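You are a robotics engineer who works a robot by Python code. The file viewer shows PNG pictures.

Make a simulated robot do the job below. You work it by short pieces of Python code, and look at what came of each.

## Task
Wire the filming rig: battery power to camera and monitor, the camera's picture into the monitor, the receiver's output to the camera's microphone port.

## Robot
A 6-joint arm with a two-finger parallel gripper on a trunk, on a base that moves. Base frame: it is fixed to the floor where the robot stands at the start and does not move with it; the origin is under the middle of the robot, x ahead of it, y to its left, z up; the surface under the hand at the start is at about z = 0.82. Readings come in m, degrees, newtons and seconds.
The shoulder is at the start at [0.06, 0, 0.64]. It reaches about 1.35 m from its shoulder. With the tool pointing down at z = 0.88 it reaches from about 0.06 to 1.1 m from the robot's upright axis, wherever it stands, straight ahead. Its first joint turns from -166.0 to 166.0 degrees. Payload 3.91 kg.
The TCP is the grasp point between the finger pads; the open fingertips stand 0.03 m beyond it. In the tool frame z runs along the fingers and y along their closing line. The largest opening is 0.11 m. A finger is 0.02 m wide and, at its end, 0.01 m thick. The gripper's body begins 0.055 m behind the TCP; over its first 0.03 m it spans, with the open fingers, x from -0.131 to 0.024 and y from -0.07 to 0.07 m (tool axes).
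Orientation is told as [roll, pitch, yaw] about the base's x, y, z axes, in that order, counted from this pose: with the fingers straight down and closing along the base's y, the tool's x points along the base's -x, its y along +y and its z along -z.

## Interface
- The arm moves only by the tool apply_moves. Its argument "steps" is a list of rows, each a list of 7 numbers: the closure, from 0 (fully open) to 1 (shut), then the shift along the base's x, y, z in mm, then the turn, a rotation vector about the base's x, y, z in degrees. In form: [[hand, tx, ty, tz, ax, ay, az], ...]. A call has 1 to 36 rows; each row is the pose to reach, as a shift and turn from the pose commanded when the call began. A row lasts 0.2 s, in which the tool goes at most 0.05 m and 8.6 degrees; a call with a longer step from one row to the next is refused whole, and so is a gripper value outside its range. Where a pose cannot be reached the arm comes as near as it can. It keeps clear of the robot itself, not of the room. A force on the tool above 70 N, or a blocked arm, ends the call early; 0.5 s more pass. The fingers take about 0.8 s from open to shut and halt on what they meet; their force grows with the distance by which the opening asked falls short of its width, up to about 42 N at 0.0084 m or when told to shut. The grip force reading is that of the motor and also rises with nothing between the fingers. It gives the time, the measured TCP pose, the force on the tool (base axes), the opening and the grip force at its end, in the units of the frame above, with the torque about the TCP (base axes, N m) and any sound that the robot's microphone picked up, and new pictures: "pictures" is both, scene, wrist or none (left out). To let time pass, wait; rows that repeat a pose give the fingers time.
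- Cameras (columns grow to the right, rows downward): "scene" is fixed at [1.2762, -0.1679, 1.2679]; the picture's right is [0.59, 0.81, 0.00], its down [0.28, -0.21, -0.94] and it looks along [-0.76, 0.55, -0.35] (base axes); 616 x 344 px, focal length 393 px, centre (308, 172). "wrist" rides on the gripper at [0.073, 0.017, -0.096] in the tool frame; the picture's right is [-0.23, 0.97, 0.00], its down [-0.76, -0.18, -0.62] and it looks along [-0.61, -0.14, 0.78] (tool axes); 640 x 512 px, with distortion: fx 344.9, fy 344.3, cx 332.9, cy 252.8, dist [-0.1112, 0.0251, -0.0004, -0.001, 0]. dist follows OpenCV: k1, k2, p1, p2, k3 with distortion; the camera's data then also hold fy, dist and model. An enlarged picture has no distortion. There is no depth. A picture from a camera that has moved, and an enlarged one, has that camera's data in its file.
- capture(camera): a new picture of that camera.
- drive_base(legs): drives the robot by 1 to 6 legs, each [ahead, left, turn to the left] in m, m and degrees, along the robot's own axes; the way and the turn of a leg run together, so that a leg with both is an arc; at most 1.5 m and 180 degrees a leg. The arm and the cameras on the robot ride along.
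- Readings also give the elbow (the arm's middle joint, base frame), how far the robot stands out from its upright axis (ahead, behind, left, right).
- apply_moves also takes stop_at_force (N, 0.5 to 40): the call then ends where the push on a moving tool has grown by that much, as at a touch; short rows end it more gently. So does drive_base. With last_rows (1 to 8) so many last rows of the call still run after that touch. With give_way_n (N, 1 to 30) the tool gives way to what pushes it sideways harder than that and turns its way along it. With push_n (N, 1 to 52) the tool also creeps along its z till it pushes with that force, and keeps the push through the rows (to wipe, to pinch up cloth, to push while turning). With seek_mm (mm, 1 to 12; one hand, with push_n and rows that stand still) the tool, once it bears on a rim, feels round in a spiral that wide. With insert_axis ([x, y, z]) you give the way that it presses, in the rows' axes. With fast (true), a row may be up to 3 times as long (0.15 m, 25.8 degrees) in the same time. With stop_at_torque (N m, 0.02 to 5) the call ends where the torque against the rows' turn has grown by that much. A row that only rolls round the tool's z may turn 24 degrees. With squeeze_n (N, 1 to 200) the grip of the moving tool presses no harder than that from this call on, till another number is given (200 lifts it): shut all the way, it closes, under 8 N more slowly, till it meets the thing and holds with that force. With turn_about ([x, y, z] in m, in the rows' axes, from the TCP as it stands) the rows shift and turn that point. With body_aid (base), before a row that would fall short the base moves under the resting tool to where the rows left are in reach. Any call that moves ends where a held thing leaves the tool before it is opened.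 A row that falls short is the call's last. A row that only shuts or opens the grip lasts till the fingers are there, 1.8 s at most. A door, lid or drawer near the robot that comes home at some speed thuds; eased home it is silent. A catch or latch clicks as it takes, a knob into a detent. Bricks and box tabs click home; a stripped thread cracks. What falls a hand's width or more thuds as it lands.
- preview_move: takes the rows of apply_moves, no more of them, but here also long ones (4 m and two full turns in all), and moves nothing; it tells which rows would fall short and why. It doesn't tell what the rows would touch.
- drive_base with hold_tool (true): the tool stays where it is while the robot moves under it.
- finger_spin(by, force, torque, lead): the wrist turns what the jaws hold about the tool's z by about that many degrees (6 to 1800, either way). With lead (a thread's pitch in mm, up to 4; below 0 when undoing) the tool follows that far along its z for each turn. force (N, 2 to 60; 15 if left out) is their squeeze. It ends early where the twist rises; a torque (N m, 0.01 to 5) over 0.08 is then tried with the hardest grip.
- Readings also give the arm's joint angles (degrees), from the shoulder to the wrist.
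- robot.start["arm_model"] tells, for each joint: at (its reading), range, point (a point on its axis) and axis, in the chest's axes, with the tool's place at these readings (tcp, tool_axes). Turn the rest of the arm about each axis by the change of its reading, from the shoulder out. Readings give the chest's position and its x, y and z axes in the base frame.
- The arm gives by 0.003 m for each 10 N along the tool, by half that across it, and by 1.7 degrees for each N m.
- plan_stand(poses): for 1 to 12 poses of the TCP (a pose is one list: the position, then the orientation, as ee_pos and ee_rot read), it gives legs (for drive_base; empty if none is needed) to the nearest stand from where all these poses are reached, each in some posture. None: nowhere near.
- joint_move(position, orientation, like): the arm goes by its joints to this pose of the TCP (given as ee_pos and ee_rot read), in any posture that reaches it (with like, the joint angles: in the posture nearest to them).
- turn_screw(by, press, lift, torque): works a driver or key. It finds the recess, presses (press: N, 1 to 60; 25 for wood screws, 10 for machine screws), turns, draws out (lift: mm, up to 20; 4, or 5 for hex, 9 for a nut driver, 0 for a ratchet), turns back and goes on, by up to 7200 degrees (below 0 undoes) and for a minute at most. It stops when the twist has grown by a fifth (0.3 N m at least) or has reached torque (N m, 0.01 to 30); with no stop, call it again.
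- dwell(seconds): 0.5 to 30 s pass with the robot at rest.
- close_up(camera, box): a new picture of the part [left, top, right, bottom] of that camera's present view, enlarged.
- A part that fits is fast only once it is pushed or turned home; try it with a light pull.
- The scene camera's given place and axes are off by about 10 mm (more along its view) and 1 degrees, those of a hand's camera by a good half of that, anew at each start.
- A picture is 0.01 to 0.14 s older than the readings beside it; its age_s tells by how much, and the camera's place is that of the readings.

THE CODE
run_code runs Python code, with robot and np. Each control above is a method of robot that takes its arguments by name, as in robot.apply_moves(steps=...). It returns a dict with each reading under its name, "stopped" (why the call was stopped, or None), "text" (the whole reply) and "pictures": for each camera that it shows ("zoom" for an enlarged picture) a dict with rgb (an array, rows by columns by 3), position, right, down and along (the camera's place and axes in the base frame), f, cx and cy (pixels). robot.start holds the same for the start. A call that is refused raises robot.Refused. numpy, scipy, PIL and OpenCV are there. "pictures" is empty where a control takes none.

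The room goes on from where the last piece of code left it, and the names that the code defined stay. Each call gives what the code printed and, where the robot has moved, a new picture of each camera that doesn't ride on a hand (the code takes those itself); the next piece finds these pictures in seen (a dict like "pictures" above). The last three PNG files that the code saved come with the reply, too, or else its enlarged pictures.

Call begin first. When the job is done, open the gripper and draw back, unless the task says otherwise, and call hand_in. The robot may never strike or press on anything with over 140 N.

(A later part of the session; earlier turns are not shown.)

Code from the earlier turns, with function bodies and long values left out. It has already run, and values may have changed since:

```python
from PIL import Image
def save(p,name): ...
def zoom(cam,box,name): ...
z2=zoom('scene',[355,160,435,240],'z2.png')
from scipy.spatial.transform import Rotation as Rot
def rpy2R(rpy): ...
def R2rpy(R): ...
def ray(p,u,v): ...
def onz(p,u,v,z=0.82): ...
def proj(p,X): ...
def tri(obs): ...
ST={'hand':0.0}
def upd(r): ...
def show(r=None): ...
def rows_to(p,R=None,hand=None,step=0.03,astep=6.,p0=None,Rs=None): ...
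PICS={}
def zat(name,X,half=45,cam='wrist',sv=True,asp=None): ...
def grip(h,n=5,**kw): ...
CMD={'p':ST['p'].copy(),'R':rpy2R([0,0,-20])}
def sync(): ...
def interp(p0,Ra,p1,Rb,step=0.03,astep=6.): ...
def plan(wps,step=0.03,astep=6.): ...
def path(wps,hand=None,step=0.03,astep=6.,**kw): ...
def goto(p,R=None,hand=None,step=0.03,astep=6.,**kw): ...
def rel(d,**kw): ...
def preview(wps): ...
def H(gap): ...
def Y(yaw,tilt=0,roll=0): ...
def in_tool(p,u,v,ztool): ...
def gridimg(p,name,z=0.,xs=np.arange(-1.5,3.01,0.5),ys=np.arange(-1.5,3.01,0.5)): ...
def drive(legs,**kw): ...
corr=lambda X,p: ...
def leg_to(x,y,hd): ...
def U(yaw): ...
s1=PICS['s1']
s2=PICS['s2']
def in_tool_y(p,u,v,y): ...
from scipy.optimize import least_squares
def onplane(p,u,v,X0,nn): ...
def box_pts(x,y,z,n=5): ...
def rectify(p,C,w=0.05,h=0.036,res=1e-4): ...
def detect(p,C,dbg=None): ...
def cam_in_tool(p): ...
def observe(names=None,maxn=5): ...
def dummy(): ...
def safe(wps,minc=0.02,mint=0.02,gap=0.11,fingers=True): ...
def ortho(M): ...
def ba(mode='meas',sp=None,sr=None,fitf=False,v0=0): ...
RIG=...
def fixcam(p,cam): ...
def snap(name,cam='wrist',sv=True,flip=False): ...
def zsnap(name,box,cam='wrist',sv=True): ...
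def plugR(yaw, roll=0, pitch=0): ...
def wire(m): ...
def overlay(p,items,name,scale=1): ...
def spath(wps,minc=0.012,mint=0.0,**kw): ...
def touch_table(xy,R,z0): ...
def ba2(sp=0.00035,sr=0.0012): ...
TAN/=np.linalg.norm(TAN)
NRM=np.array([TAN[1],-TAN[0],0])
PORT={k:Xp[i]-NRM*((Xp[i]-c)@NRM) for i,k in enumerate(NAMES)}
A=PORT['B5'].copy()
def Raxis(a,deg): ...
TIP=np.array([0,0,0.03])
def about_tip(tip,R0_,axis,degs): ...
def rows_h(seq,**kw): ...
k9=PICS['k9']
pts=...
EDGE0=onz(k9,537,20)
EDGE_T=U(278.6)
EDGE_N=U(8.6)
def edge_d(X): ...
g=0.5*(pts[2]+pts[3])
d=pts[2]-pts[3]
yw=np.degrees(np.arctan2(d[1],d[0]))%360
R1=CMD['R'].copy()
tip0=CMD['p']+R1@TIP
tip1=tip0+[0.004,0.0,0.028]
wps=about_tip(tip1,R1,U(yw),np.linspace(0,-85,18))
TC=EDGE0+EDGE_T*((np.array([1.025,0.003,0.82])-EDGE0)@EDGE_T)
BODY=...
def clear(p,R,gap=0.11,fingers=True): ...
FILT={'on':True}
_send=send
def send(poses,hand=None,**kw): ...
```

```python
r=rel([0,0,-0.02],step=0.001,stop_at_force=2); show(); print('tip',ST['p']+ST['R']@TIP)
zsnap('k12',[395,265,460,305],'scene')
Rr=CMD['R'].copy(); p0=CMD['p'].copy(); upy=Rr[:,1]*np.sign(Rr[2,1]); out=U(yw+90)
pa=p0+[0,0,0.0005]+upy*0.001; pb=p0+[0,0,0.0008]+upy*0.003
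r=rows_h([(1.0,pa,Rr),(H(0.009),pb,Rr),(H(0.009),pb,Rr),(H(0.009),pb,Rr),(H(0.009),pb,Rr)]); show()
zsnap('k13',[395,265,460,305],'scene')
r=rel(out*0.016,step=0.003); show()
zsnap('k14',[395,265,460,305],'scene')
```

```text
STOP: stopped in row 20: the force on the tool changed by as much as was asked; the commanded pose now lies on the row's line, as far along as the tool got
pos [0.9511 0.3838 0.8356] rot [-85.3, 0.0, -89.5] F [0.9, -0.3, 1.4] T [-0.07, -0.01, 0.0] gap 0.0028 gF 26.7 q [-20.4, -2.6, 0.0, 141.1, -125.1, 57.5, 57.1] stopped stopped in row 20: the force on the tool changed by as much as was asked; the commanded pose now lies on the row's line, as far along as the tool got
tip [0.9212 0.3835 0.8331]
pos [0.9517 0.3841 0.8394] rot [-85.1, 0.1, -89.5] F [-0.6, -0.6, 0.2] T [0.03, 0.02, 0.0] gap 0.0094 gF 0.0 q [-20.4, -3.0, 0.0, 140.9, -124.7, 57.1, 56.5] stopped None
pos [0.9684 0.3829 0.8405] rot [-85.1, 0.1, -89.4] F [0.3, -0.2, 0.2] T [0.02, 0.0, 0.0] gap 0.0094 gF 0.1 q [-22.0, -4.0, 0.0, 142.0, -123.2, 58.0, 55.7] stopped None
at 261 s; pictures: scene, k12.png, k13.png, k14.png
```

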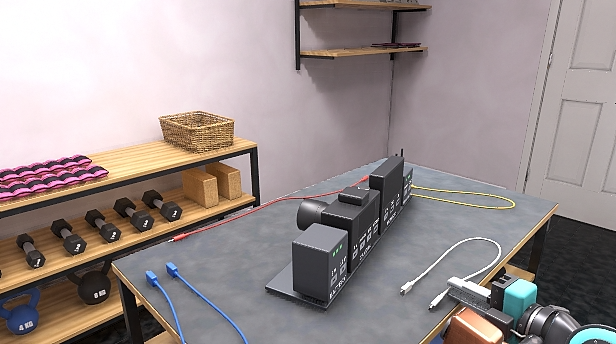

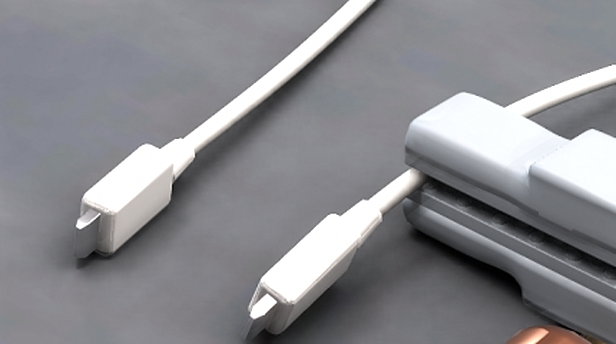

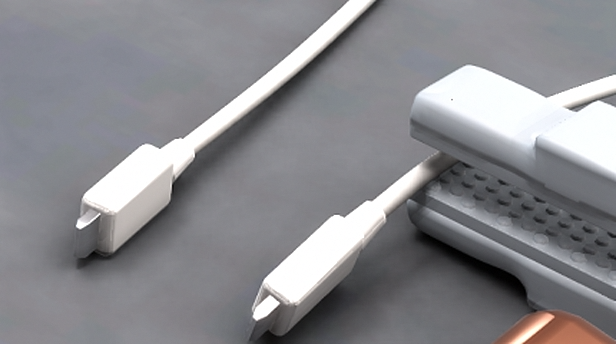

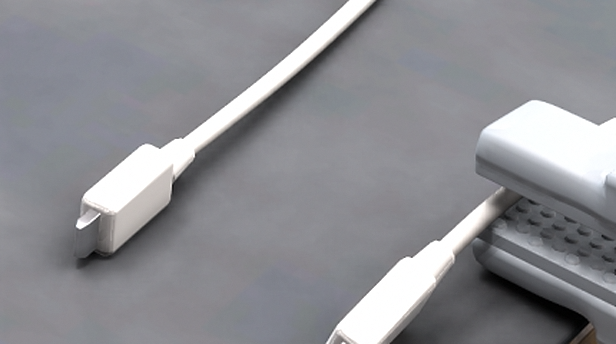

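```python
r=rel(-out*0.016,step=0.003); show()
S0=robot.start['pictures']['scene']; SP=np.array(S0['position']); SR=ortho(np.stack([S0['right'],S0['down'],S0['along']],1))
sobs=[]
for pic,k,uv in [(s1,'B5',(255,216)),(s1,'B12',(333,122)),(s2,'C5',(232,281)),(s2,'CPH',(289,211)),(s2,'CMIC',(342,147)),(s2,'CVID',(392,87)),(z2,'M12',(269,243)),(z2,'MOUT',(296,210)),(z2,'MIN',(321,180)),(z2,'RPH',(355,138)),(z2,'ROUT',(372,118))]:
    sobs.append((PORT[k],(uv[0]-pic['cx'])/pic['f'],(uv[1]-pic['cy'])/pic['f'],1.0))
k12=PICS['k12']
print(onz(k9,278,490,0.830),onz(k9,391,457,0.830))
sobs.append((onz(k9,280,491,0.8295),(78-k12['cx'])/k12['f'],(226-k12['cy'])/k12['f'],0.4))
def fit_scene():
    def f(x):
        M=SR@Rot.from_rotvec(x[3:]).as_matrix(); e=[]
        for X,a,b,w in sobs:
            c=(X-SP-x[:3])@M; e+=[w*(c[0]/c[2]-a)/4e-4,w*(c[1]/c[2]-b)/4e-4]
        return np.concatenate([e,x[:3]/0.012,x[3:]/0.017])
    s=least_squares(f,np.zeros(6),x_scale=1e-2); print(1000*s.x[:3],np.degrees(s.x[3:]),np.round(s.fun[:-6],1))
    return SP+s.x[:3],SR@Rot.from_rotvec(s.x[3:]).as_matrix()
SC=fit_scene()
for k in ('k12','k13'): 
    p=PICS[k]; p['position']=SC[0].copy(); p['right'],p['down'],p['along']=SC[1].T
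q=zsnap('k15',[400,270,455,312],'scene',sv=False)
WB=(np.array([0.8900,0.3163,0.82625]),plugR(279.5,90))
overlay(q,[('white',*WB)],'o1.png',2)
```

```text
pos [0.9521 0.3842 0.8393] rot [-85.1, 0.1, -89.4] F [0.2, -0.2, 1.7] T [-0.02, 0.01, 0.0] gap 0.0093 gF 0.1 q [-20.4, -3.0, 0.0, 140.9, -124.8, 57.1, 56.5] stopped None
[0.8912 0.3107 0.83  ] [0.9208 0.3178 0.83  ]
[-6.053  11.1007 -1.0666] [ 0.5354 -0.8316  0.3757] [ 0.3 -0.4  0.2 -1.  -0.3  0.6 -0.1  0.7 -0.1  0.1 -0.7  0.1  0.4 -0.1  0.1  0.3 -0.3  0.   0.1  0.3  0.1 -0.9  0.4  0.7]
at 263 s; pictures: scene, o1.png
```

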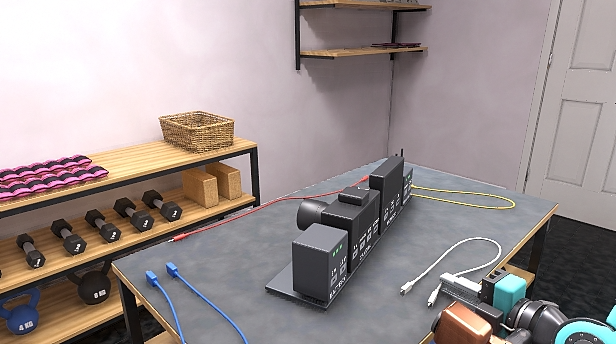

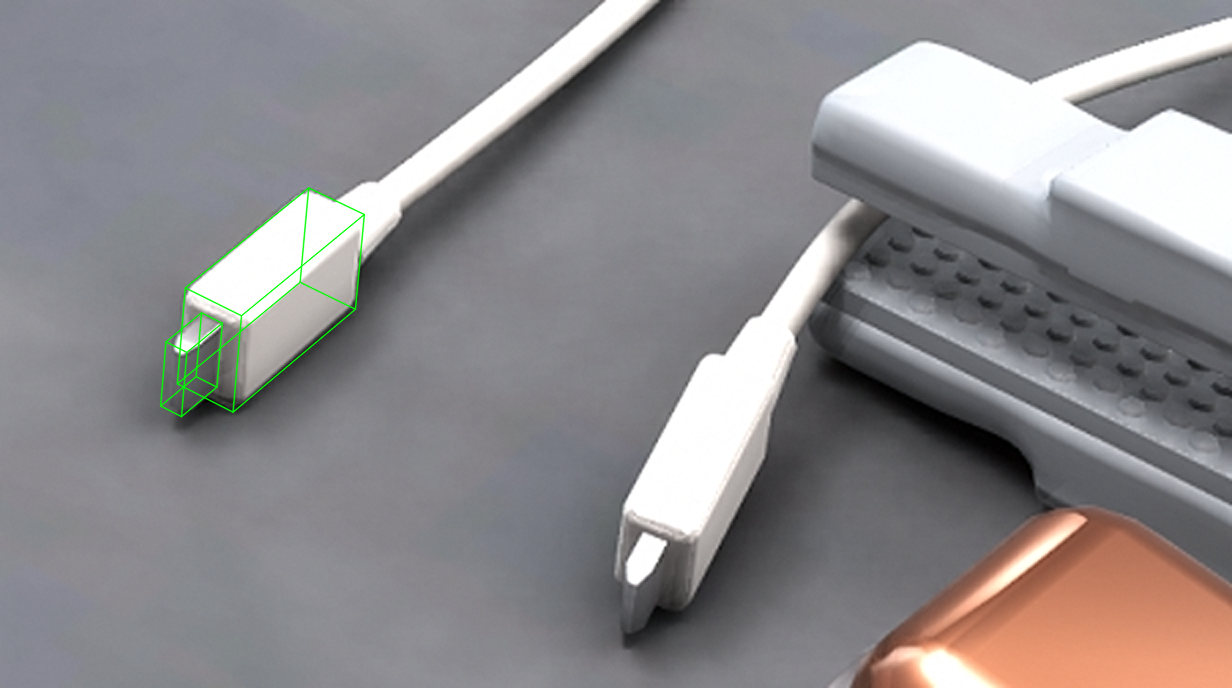

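```python
tip=CMD['p']+CMD['R']@TIP; tip[2]=0.8375
wps=about_tip(tip,CMD['R'].copy(),U(yw),np.linspace(0,85,18))
r=spath(wps,step=0.01,hand=H(0.012)); show()
r=spath([([0.915,0.36,0.92],Y(275))],hand=H(0.03))
snap('k8'); zat('k9',[0.92,0.345,0.822],70)
```

```text
Traceback (most recent call last):
  File "code43", line 4, in <module>
    r=spath(wps,step=0.01,hand=H(0.012)); show()
  File "code32", line 5, in spath
    if not ok: raise RuntimeError(f'unsafe {cl}')
               ^^^^^^^^^^^^^^^^^^^^^^^^^^^^^^^^^^
RuntimeError: unsafe [ 0.0676 -0.0027]
at 263 s; pictures: none, as the robot has not moved
```

```python
tip=CMD['p']+CMD['R']@TIP; tip[2]=0.841
rel([0,0,0.004])
wps=about_tip(tip,CMD['R'].copy(),U(yw),np.linspace(0,85,18))
r=spath(wps,step=0.01); show()
grip(H(0.03),3)
r=spath([([0.915,0.36,0.92],Y(275))],hand=H(0.03))
snap('k8'); zat('k9',[0.92,0.345,0.822],70)
```

```text
pos [0.922  0.3832 0.871 ] rot [0.0, 0.1, -89.0] F [0.1, 0.4, -0.3] T [0.01, -0.01, -0.02] gap 0.0094 gF 0.0 q [-5.0, 3.0, 0.0, 107.7, -0.1, 69.1, -61.9] stopped None
at 269 s; pictures: scene, k8.png, k9.png
```

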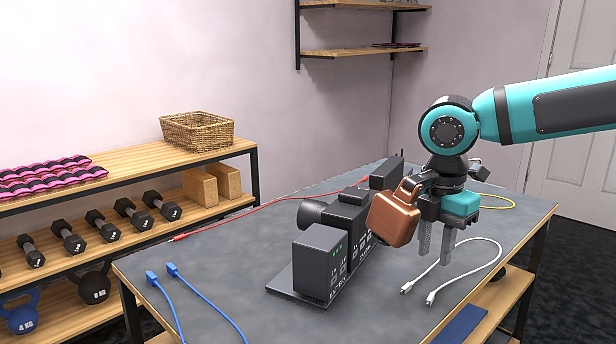

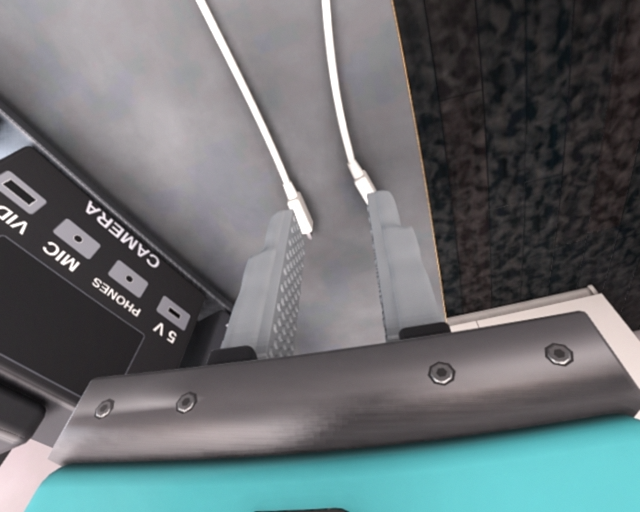

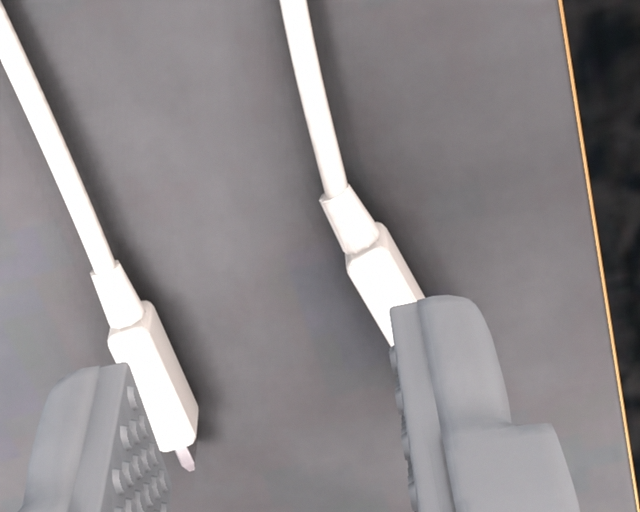

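```python
r=spath([([0.928,0.34,0.885],Y(290))],hand=H(0.03))
k9=zat('k9',[0.928,0.338,0.826],50)
```

```text
at 270 s; pictures: scene, k9.png
```

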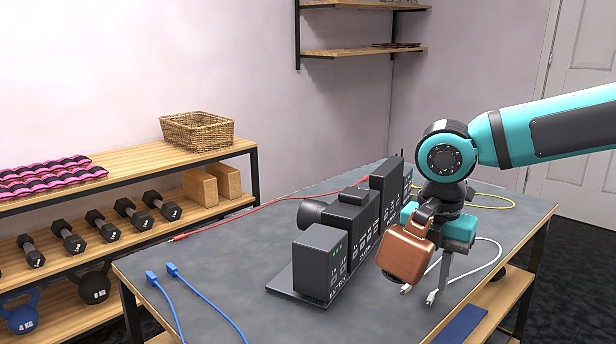

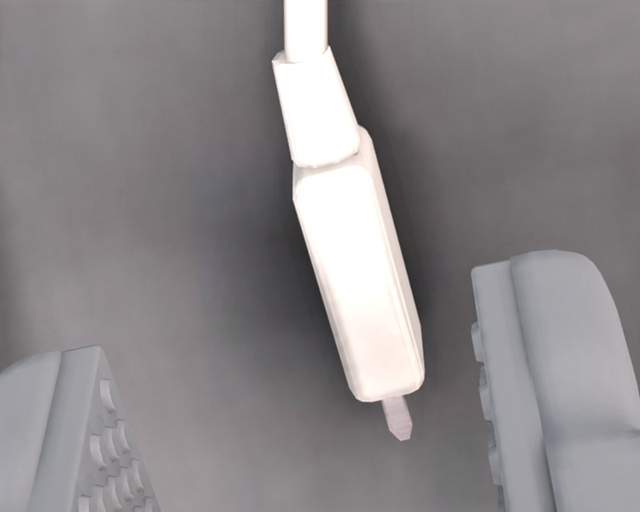

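```python
def plug_from_top(p,uv_rear,uv_front,ztop):
    a=onz(p,*uv_rear,ztop); b=onz(p,*uv_front,ztop); yw=np.degrees(np.arctan2(*(b-a)[1::-1]))%360
    print('rear',a,'front',b,'len',round(np.linalg.norm(a-b),4),'yaw',round(yw,1)); return a,b,yw
a,b,yawA=plug_from_top(k9,(332,175),(390,398),0.8322); cA=(a+b)/2
r=spath([([cA[0],cA[1],0.87],Y(yawA))],step=0.006)
r=spath([([cA[0],cA[1],0.8582],Y(yawA))],step=0.004); show()
r=grip(1.0,7,squeeze_n=20); show()
R1=Y(278.6); tip1=np.array([cA[0],cA[1],0.85]); tip1=tip1+EDGE_N*(edge_d(tip1)-0.025); print(tip1)
r=spath([(CMD['p']+[0,0,0.01],None)]+about_tip(tip1,R1,EDGE_T,np.linspace(0,-90,19)),step=0.01); show()
zsnap('k12',[380,215,540,320],'scene')
zat('k13',tip1,45)
```

```text
rear [0.9276 0.35   0.8322] front [0.9367 0.326  0.8322] len 0.0257 yaw 290.7
pos [0.933  0.3376 0.8568] rot [-0.1, 0.2, -69.6] F [-0.6, -0.3, -1.2] T [-0.01, 0.0, -0.01] gap 0.0309 gF 0.0 q [-9.2, 4.7, 0.0, 107.2, -0.2, 67.9, -77.1] stopped None
pos [0.9319 0.3383 0.8587] rot [-0.1, 0.1, -69.3] F [0.4, -0.8, 0.6] T [-0.01, -0.01, -0.02] gap 0.0068 gF 32.3 q [-9.1, 4.7, 0.0, 107.2, -0.1, 67.8, -77.6] stopped None
[0.9444 0.3399 0.85  ]
pos [0.9724 0.3445 0.8502] rot [-90.1, -0.2, -81.3] F [0.5, -0.5, 0.5] T [0.0, 0.02, 0.04] gap 0.0068 gF 33.0 q [-23.5, -3.0, 0.0, 142.0, -133.4, 59.3, 61.7] stopped None
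at 281 s; pictures: scene, k12.png, k13.png
```

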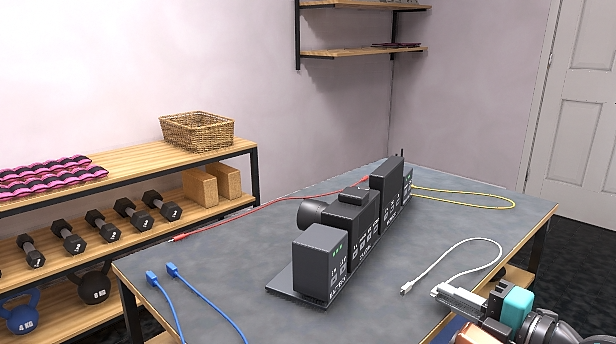

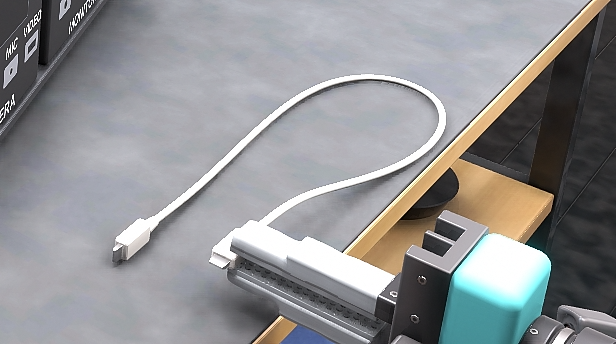

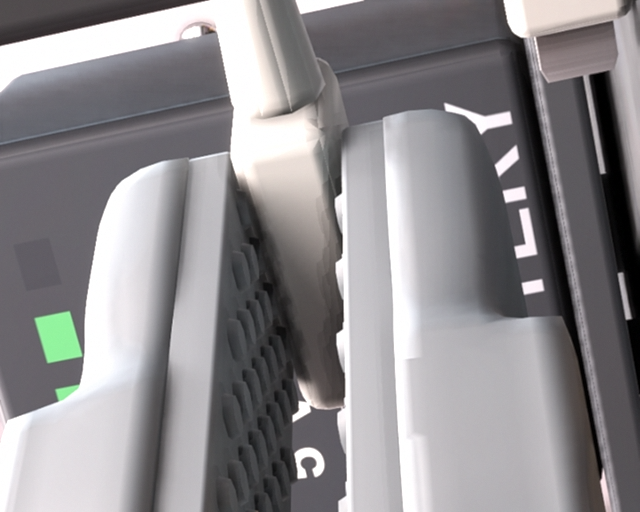

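```python
r=drive([[-0.08,0,0]],hold_tool=True); show()
Rh=Raxis(EDGE_T,0)@ST['R']
Rh=Raxis(EDGE_T,-90)@Y(278.6)
r=goto(ST['p'],Rh); 
for i in range(3): r=rel([0,0,0.0005*(-1)**i])
tip=ST['p']+ST['R']@TIP; print(tip,edge_d(tip))
q=zat('k12',tip,22,'scene',sv=False); w=zat('k13',tip,60,sv=False)
F=tip+EDGE_T*0.0128-EDGE_N*0.0022
edge=[np.array([[EDGE0+EDGE_T*a,EDGE0+EDGE_T*(a+0.01)] for a in np.arange(-0.1,0.2,0.02)])]
overlay(q,[('white',F,plugR(278.6,0)),edge],'o1.png',1.5); overlay(w,[('white',F,plugR(278.6,0)),edge],'o2.png')
overlay(snap('k11',sv=False),[edge],'o3.png')
```

```text
base [1.5805, 0.7363, -156.3] None
pos [0.9736 0.3443 0.8496] rot [-90.1, -0.1, -81.4] F [-0.8, 0.7, -1.4] T [-0.02, 0.02, -0.02] gap 0.0068 gF 32.6 q [-19.8, 3.7, 0.0, 134.5, -136.8, 57.1, 62.9] stopped None
[0.9441 0.3397 0.8502] 0.025309884722912745
at 284 s; pictures: scene, o1.png, o2.png, o3.png
```

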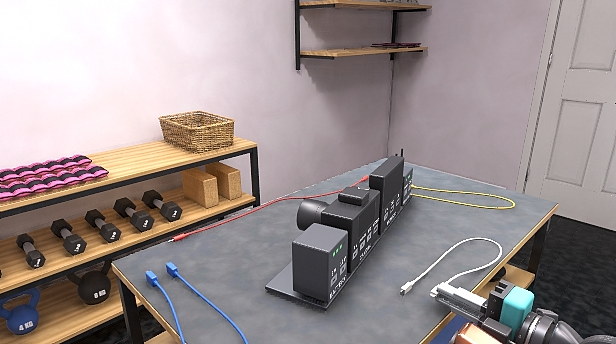

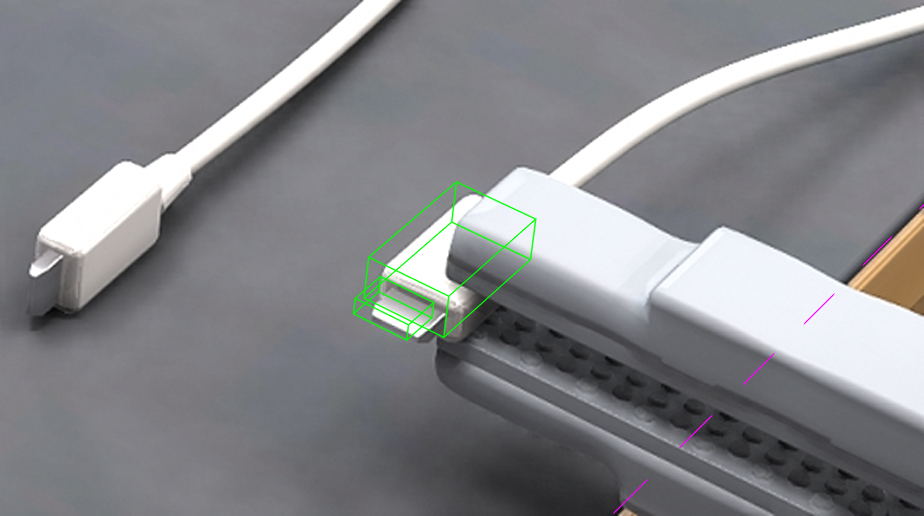

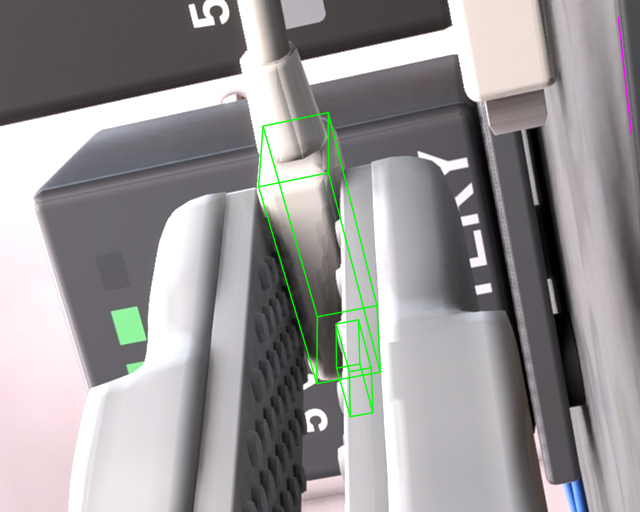

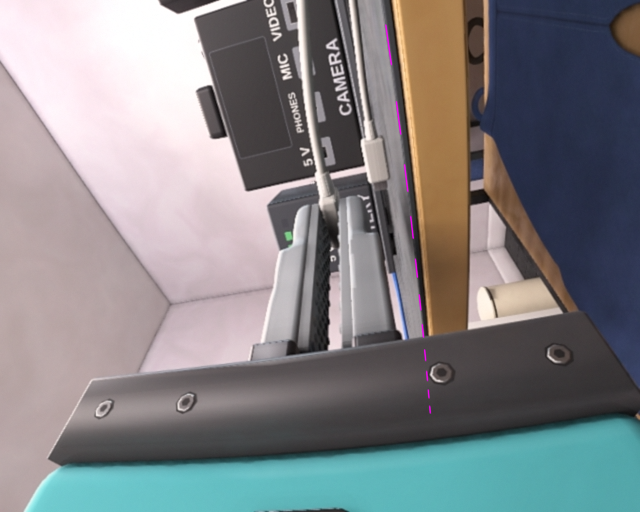

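```python
tip=CMD['p']+CMD['R']@TIP
t1=tip+EDGE_N*(edge_d(tip)+0.005); t2=t1.copy(); t2[2]=0.8255
r=path([(t1-CMD['R']@TIP,None),(t2-CMD['R']@TIP,None)],step=0.005,stop_at_force=3); show()
r=rel(-EDGE_N*0.008,step=0.0007,stop_at_force=2); show(); tip=ST['p']+ST['R']@TIP; print(tip,edge_d(tip))
q=zat('k12',tip,22,'scene'); w=zat('k13',tip,45)
```

```text
pos [1.0045 0.3491 0.8262] rot [-90.1, -0.1, -81.4] F [0.1, 0.6, -0.5] T [-0.01, 0.01, -0.01] gap 0.0068 gF 32.8 q [-21.9, 3.7, 0.0, 138.2, -136.1, 60.7, 64.7] stopped None
STOP: stopped in row 11: the force on the tool changed by as much as was asked; the commanded pose now lies on the row's line, as far along as the tool got
pos [0.9993 0.3481 0.8253] rot [-90.2, -0.1, -81.4] F [-0.6, 0.2, -1.6] T [0.0, -0.01, -0.03] gap 0.0068 gF 32.8 q [-21.5, 4.0, 0.0, 137.6, -136.5, 60.4, 64.8] stopped stopped in row 11: the force on the tool changed by as much as was asked; the commanded pose now lies on the row's line, as far along as the tool got
[0.9696 0.3436 0.8254] -0.00048659083321633806
at 289 s; pictures: scene, k12.png, k13.png
```

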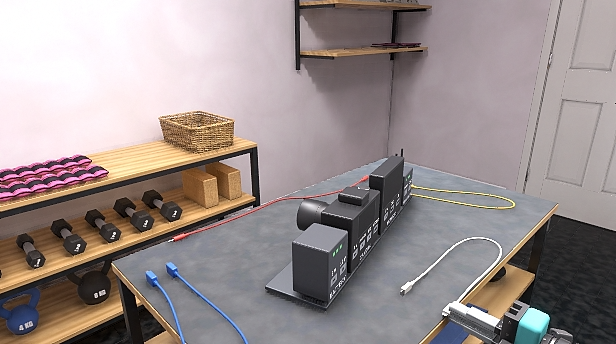

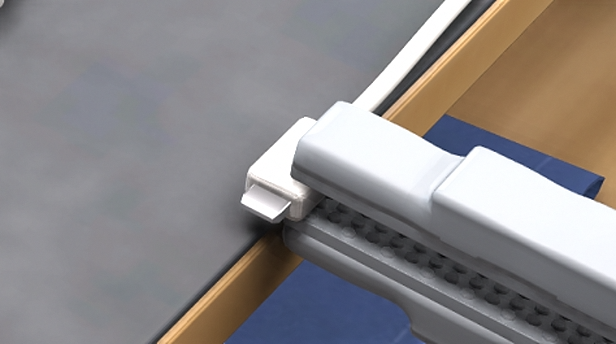

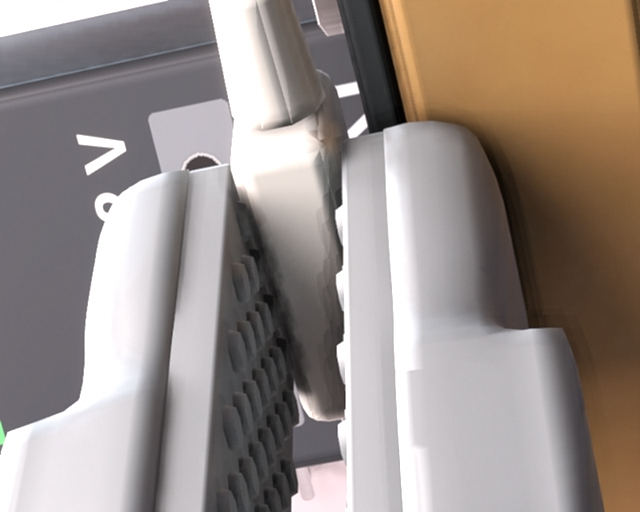

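```python
r=rel(EDGE_N*0.0003+[0,0,-0.0016],step=0.0005,stop_at_force=3); show()
r=grip(H(0.0105),6); show()
q=zat('k12',tip,22,'scene')
r=grip(H(0.018),6); show()
q=zat('k13',tip,22,'scene');  w=zat('k14',tip,45)
```

```text
pos [0.9984 0.3482 0.8243] rot [-90.2, -0.1, -81.4] F [0.3, -0.7, 0.3] T [0.04, -0.01, 0.03] gap 0.0068 gF 32.7 q [-21.5, 4.2, 0.0, 137.7, -136.5, 60.5, 64.9] stopped None
pos [0.9985 0.3482 0.824 ] rot [-90.1, -0.1, -81.4] F [-0.2, 0.2, 1.0] T [-0.04, -0.01, -0.01] gap 0.0106 gF 0.0 q [-21.5, 4.2, 0.0, 137.7, -136.5, 60.5, 64.9] stopped None
pos [0.9976 0.3465 0.8235] rot [-90.0, 0.0, -81.3] F [0.6, 0.8, 0.4] T [-0.01, -0.01, 0.01] gap 0.0177 gF 0.0 q [-21.5, 4.2, 0.0, 137.7, -136.5, 60.5, 64.8] stopped None
at 293 s; pictures: scene, k12.png, k13.png, k14.png
```

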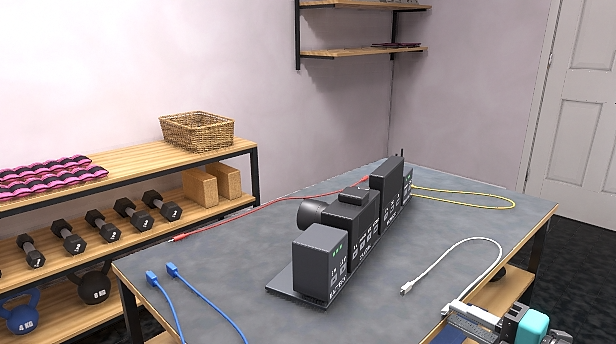

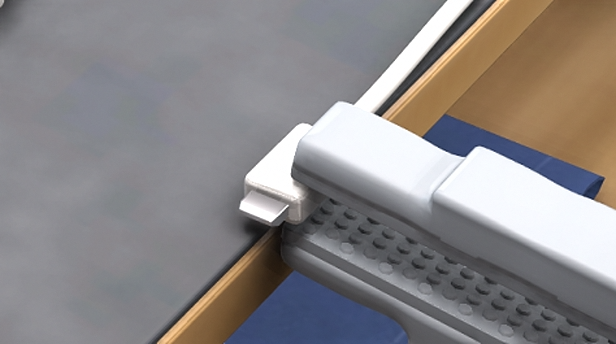

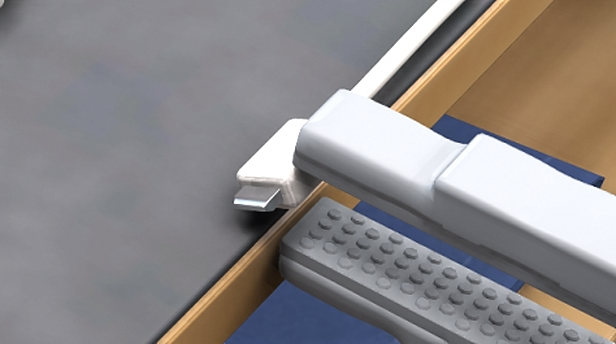

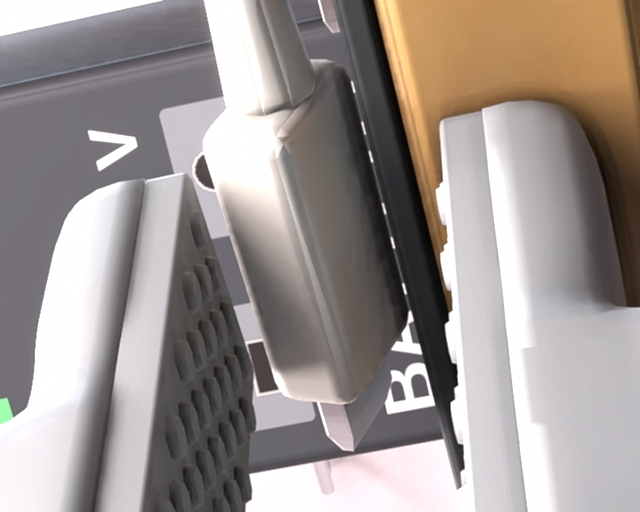

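```python
r=grip(1.0,7,squeeze_n=20); show()
zat('k12',tip,22,'scene')
r=rel(EDGE_N*0.001+[0,0,0.002],step=0.001,stop_at_force=4)
r=rel([0,0,0.025],step=0.005,stop_at_force=5); show()
zat('k13',ST['p']+ST['R']@TIP,22,'scene')
```

```text
pos [0.9984 0.347  0.8239] rot [-90.0, 0.1, -81.3] F [0.1, 0.1, 0.9] T [-0.07, 0.07, 0.04] gap 0.0073 gF 18.7 q [-21.5, 4.2, 0.0, 137.6, -136.5, 60.5, 64.7] stopped None
pos [0.9992 0.3492 0.8517] rot [-89.9, 0.1, -81.3] F [0.0, -0.2, 0.4] T [0.03, -0.01, 0.0] gap 0.007 gF 18.3 q [-21.5, 1.7, 0.0, 136.6, -134.9, 57.8, 61.7] stopped None
at 298 s; pictures: scene, k12.png, k13.png
```

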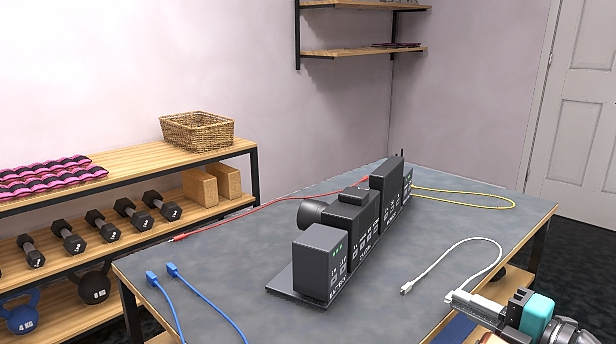

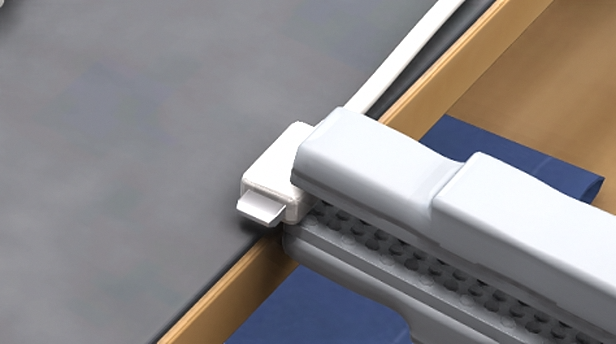

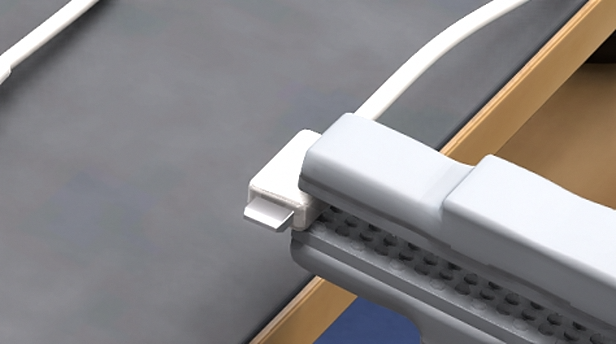

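```python
tip=CMD['p']+CMD['R']@TIP; tip=tip-EDGE_N*0.03
r=spath(about_tip(tip,CMD['R'].copy(),EDGE_T,np.linspace(0,90,19)),step=0.01); show()
t2=TC-EDGE_T*0.17-EDGE_N*0.03; t2[2]=0.845
r=spath([(t2-Y(278.6)@TIP,Y(278.6))],step=0.012); show()
zsnap('k12',[380,215,560,344],'scene')
t2=TC-EDGE_T*0.04-EDGE_N*0.025; t2[2]=0.845
r=spath([(t2-Y(278.6)@TIP,Y(278.6))],step=0.012); show()
p=snap('k13'); zsnap('k14',[300,215,560,344],'scene')
```

```text
pos [0.9401 0.3386 0.8803] rot [-0.2, 0.0, -81.3] F [1.0, -0.4, 0.0] T [-0.02, 0.02, 0.02] gap 0.007 gF 18.3 q [-8.4, 10.8, 0.0, 97.1, -0.1, 71.7, -66.3] stopped None
pos [0.9651 0.1666 0.8752] rot [-0.2, 0.1, -81.3] F [-0.1, 0.8, 0.0] T [-0.05, 0.02, 0.01] gap 0.007 gF 18.4 q [-20.2, 19.2, 0.0, 86.2, -0.1, 74.4, -54.4] stopped None
pos [0.9898 0.0372 0.8755] rot [-0.2, 0.1, -81.3] F [0.0, 0.5, -0.1] T [-0.04, 0.01, 0.0] gap 0.007 gF 18.7 q [-27.4, 27.0, 0.0, 74.3, -0.1, 78.4, -47.2] stopped None
at 310 s; pictures: scene, k12.png, k13.png, k14.png
```

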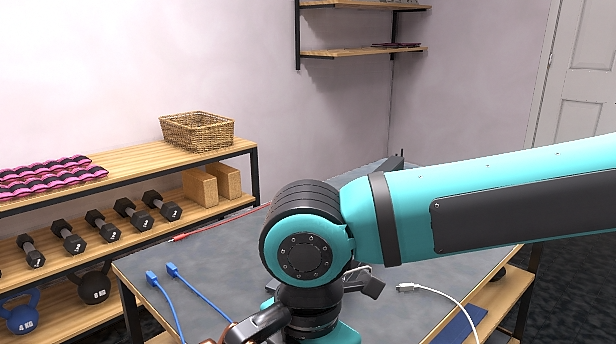

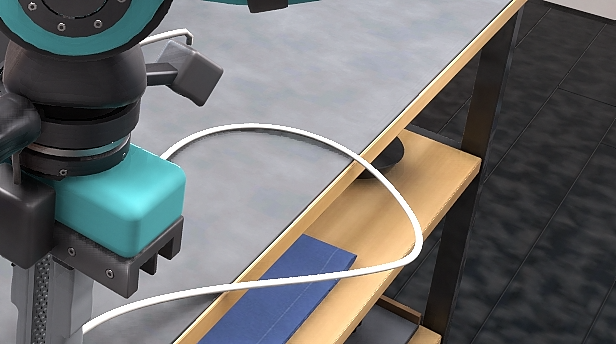

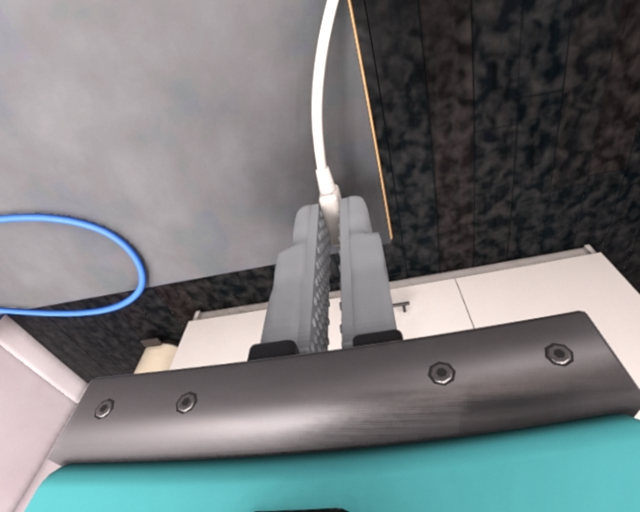

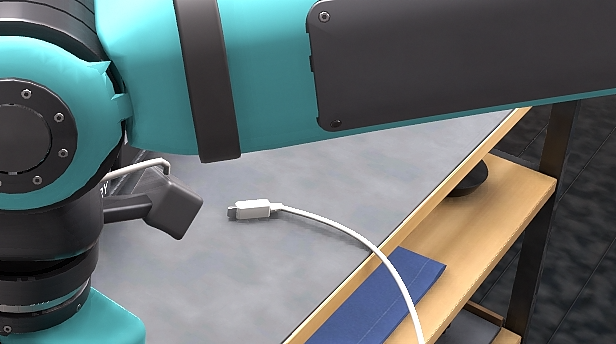

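```python
p=zsnap('k14',[370,240,556,344],'scene')
q=PICS['k13']; print('corner',onz(q,391,240),'edge',onz(q,349,0),onz(q,147,286),onz(q,262,268))
p2=PICS['k12']; 
print(onz(fixcam(seen['scene'],'scene'),397,287,0.826),onz(seen['scene'],417,286,0.826),onz(seen['scene'],459,303,0.822))
```

```text
corner [1.0184 0.0059 0.82  ] edge [1.0017 0.1187 0.82  ] [ 0.8648 -0.0187  0.82  ] [ 0.9429 -0.0089  0.82  ]
[0.8753 0.3179 0.826 ] [0.8948 0.3492 0.826 ] [0.9653 0.374  0.822 ]
at 310 s; pictures: k14.png
```

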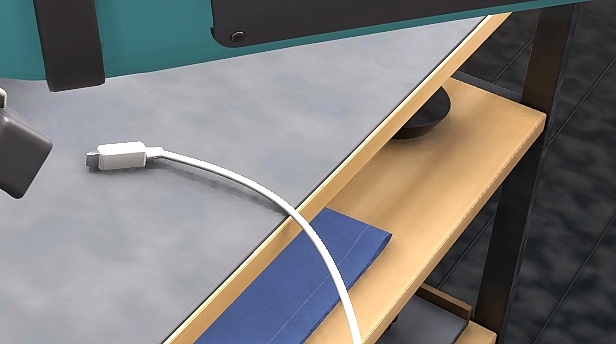

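```python
r=spath([([0.96,0.12,1.0],Y(278.6,15)),([0.92,0.25,1.17],Y(278.6,40))],step=0.015); show()
r=drive([leg_to(1.48,0.52,-156)],hold_tool=True)
zsnap('k12',[330,20,616,344],'scene')
wps=[([0.88,0.38,1.33],Y(278.6,60)),([0.85,0.52,1.46],Y(278.6,70))]
preview(wps)
```

```text
pos [0.9209 0.2499 1.1694] rot [0.0, -39.9, -81.2] F [0.4, 0.7, 0.1] T [0.0, -0.04, 0.0] gap 0.007 gF 18.4 q [-3.8, 11.9, 0.0, 70.3, 37.5, 83.8, -70.4] stopped None
base [1.4848, 0.5203, -155.9] None
would fall short: row 3, 4 (row 3: joint 5 at its end (1 is at the shoulder); short by 0.038 m and 2.0 degrees; no clear posture reaches the last pose from here; it does with the base 0.1 m ahead and 0.0 to the left; it does with the tool turned by [-15.0, -2.0, 0.0] degrees about the base axes; with body_aid the robot looks for a place from which the rows are in reach)
at 321 s; pictures: scene, k12.png
```

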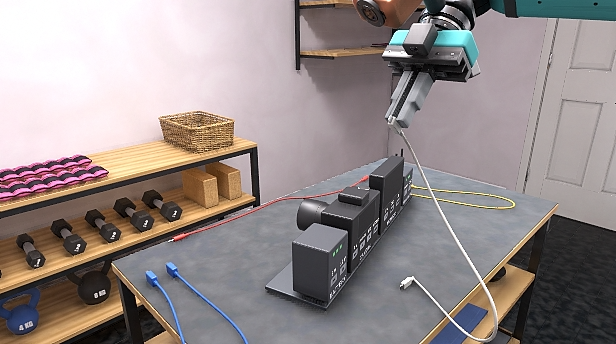

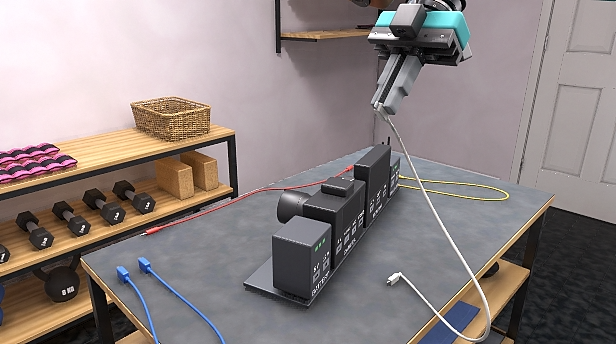

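```python
zsnap('k12',[385,262,445,302],'scene'); zsnap('k13',[370,105,430,145],'scene'); snap('k14')
```

```text
at 321 s; pictures: k12.png, k13.png, k14.png
```

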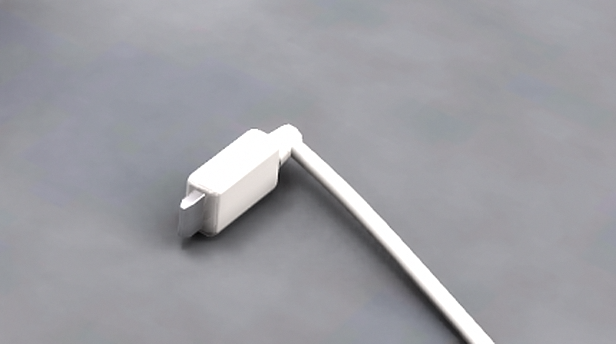

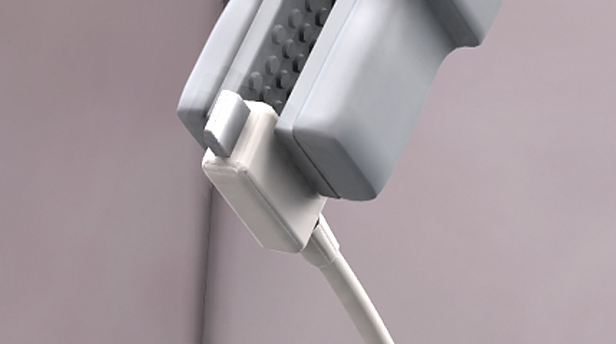

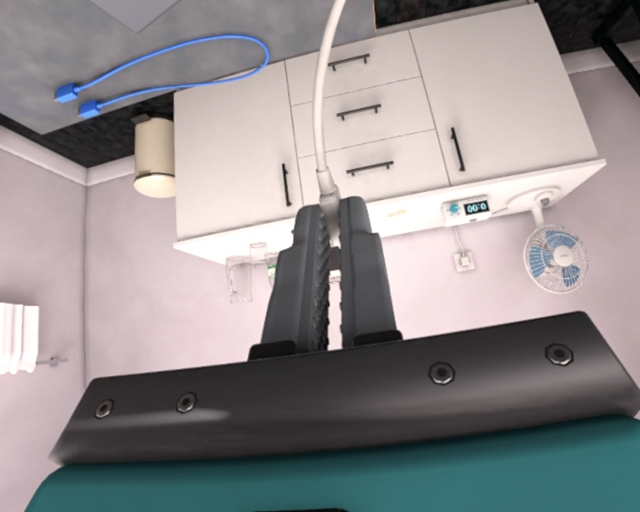

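```python
wps=[([0.90,0.34,1.30],Y(255,55)),([0.87,0.42,1.39],Y(235,65)),([0.85,0.50,1.47],Y(225,75))]
preview(wps)
r=spath(wps[:1],step=0.012,astep=3); zsnap('k12',[330,130,530,344],'scene')
r=spath(wps[1:2],step=0.012,astep=3); zsnap('k13',[330,130,530,344],'scene')
r=spath(wps[2:],step=0.012,astep=3); show(); zsnap('k14',[330,130,530,344],'scene')
```

```text
every row is in reach
pos [0.8491 0.4992 1.4697] rot [0.9, -75.0, -135.9] F [-0.8, 0.9, -0.6] T [0.0, -0.03, 0.03] gap 0.007 gF 18.0 q [42.8, -5.1, 0.0, 68.1, 63.9, 74.6, -55.7] stopped None
at 331 s; pictures: scene, k12.png, k13.png, k14.png
```

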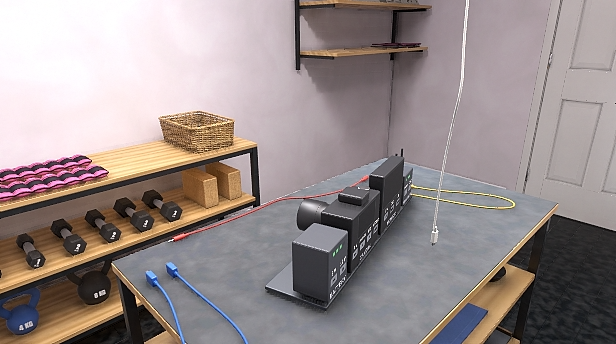

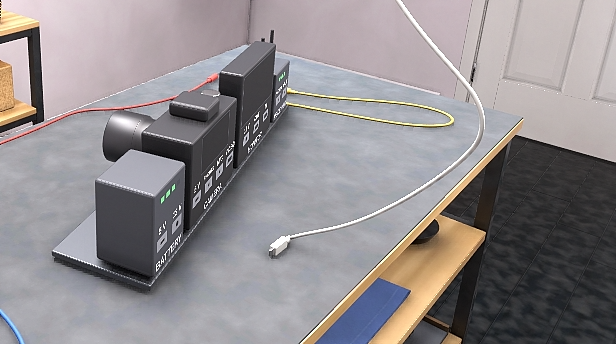

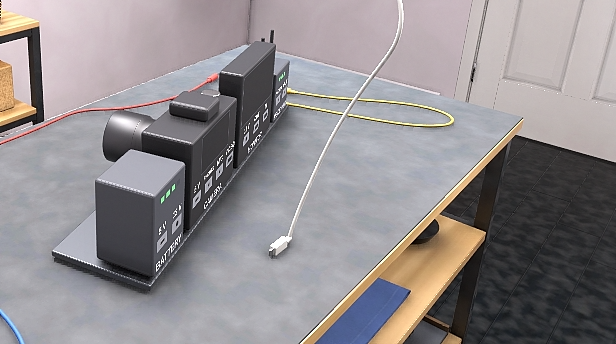

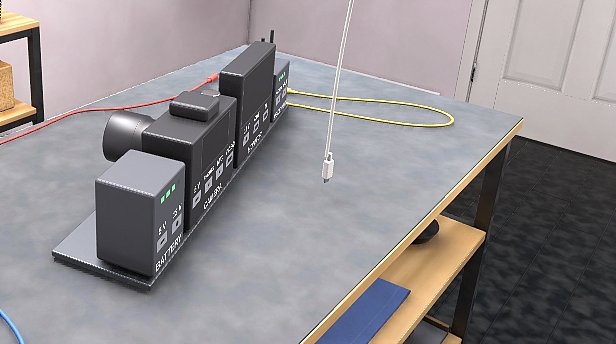

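```python
ims=[]
for i in range(6):
    r=upd(robot.dwell(seconds=1.3 if i else 4))
    p=zsnap('_z',[405,205,470,262],'scene',sv=False); ims.append(p['rgb'][:,150:470])
Image.fromarray(np.vstack([np.hstack(ims[:3]),np.hstack(ims[3:])])).save('m.png')
```

```text
at 345 s; pictures: scene, m.png
```

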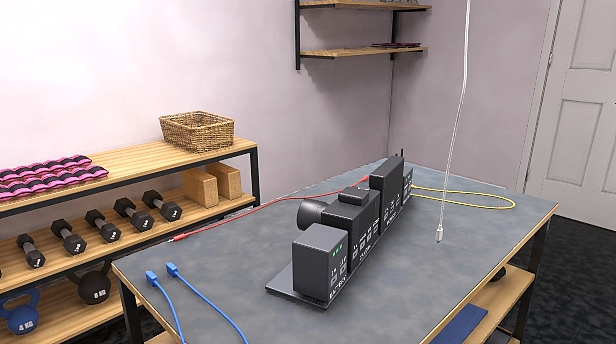

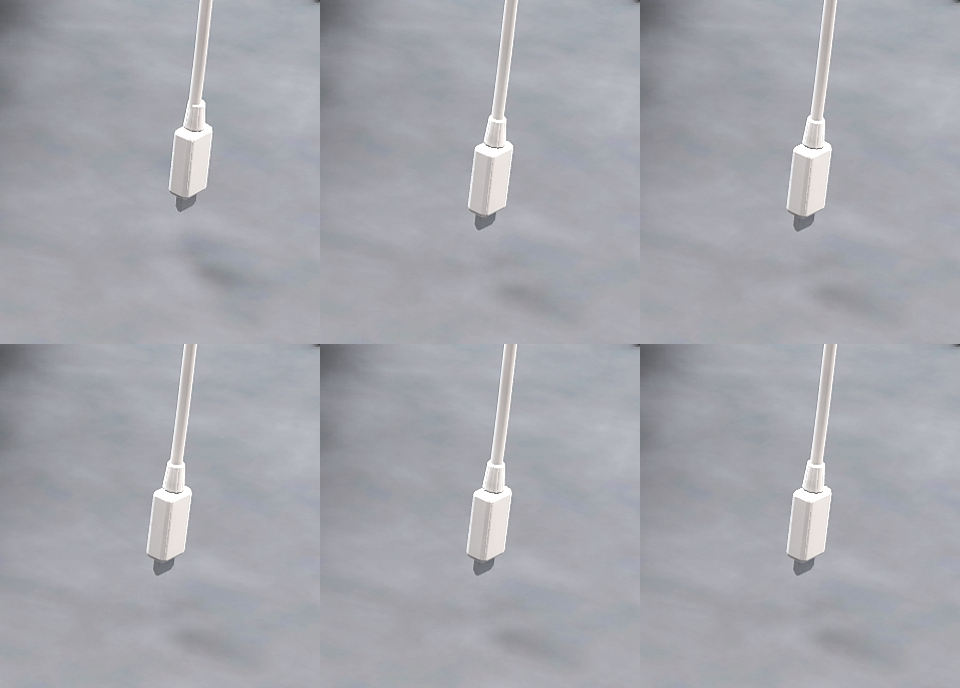

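```python
p=PICS['_z']; 
for z in (0.83,0.84,0.85,0.86): print(z,onz(p,150+802-640,573-344,z))
print('grip',ST['p']+ST['R']@TIP)
W=PICS['p1']
g=seen['scene']; fixcam(g,'scene')
def sd(X): return np.round([(X-A)@TAN,(X-A)@NRM,X[2]],4)
zz=zsnap('_z',[340,140,430,215],'scene'); 
Image.fromarray(zz['rgb']).resize((1232,688),Image.BICUBIC).save('m.png')
```

```text
0.83 [0.8257 0.5005 0.83  ]
0.84 [0.8359 0.4855 0.84  ]
0.85 [0.846  0.4704 0.85  ]
0.86 [0.8562 0.4554 0.86  ]
grip [0.829 0.479 1.462]
at 348 s; pictures: _z.png, m.png
```

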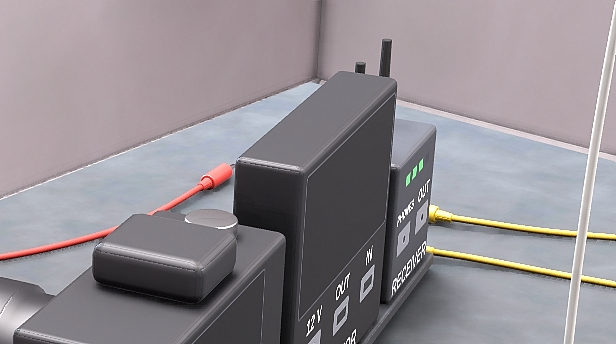

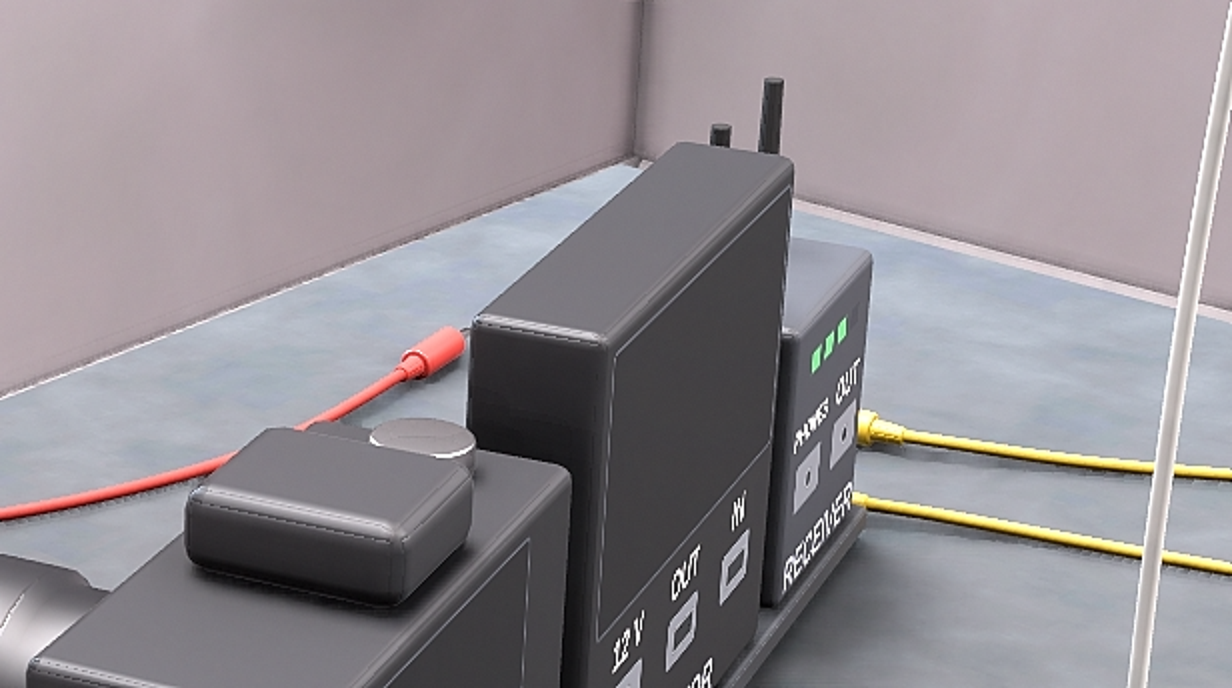

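```python
for nme,uv in dict(m1=(304,168),m2=(397,80),c2=(286,232),r2=(437,125),r1=(394,166)).items(): print(nme,sd(onplane(zz,*uv,A,NRM)))
print('mon back',sd(onz(zz,236,158,0.968)),'hump',sd(onplane(zz,200,268,A-0.012*NRM,NRM)),'ant',sd(onplane(zz,386,39,A-0.025*NRM,NRM)))
print('plate',sd(onz(PICS['c2'],542,150,0.831)),sd(onz(PICS['c2'],140,337,0.831)))
off=np.array([0.835,0.487,0.84])-(CMD['p'])   # hanging tip relative to TCP
p1_=np.array([0.893,0.467,0.842])-off
r=spath([(p1_,None)],step=0.006); r=upd(robot.dwell(seconds=4))
r=rel([0,0,-0.022],step=0.004)
r=rel(U(170)*0.03+[0,0,-0.012],step=0.004); zsnap('k12',[410,210,500,280],'scene')
r=rel(U(170)*0.05+[0,0,-0.03],step=0.005); zsnap('k13',[410,210,500,280],'scene'); show()
```

```text
m1 [0.241  0.     0.9728]
m2 [ 0.3897 -0.      0.9725]
c2 [ 0.2202 -0.      0.9487]
r2 [0.4844 0.     0.9179]
r1 [0.397  0.     0.9217]
mon back [ 0.2512 -0.0367  0.968 ] hump [ 0.1454 -0.012   0.9576] ant [ 0.4535 -0.025   0.9746]
plate [ 0.4942 -0.1138  0.831 ] [-0.0269 -0.1161  0.831 ]
pos [0.8281 0.4944 1.4073] rot [1.0, -75.1, -136.3] F [-0.1, -0.4, 0.0] T [0.01, -0.01, 0.02] gap 0.007 gF 18.4 q [41.2, -6.7, 0.0, 77.0, 65.2, 69.9, -62.0] stopped None
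at 364 s; pictures: scene, k12.png, k13.png
```

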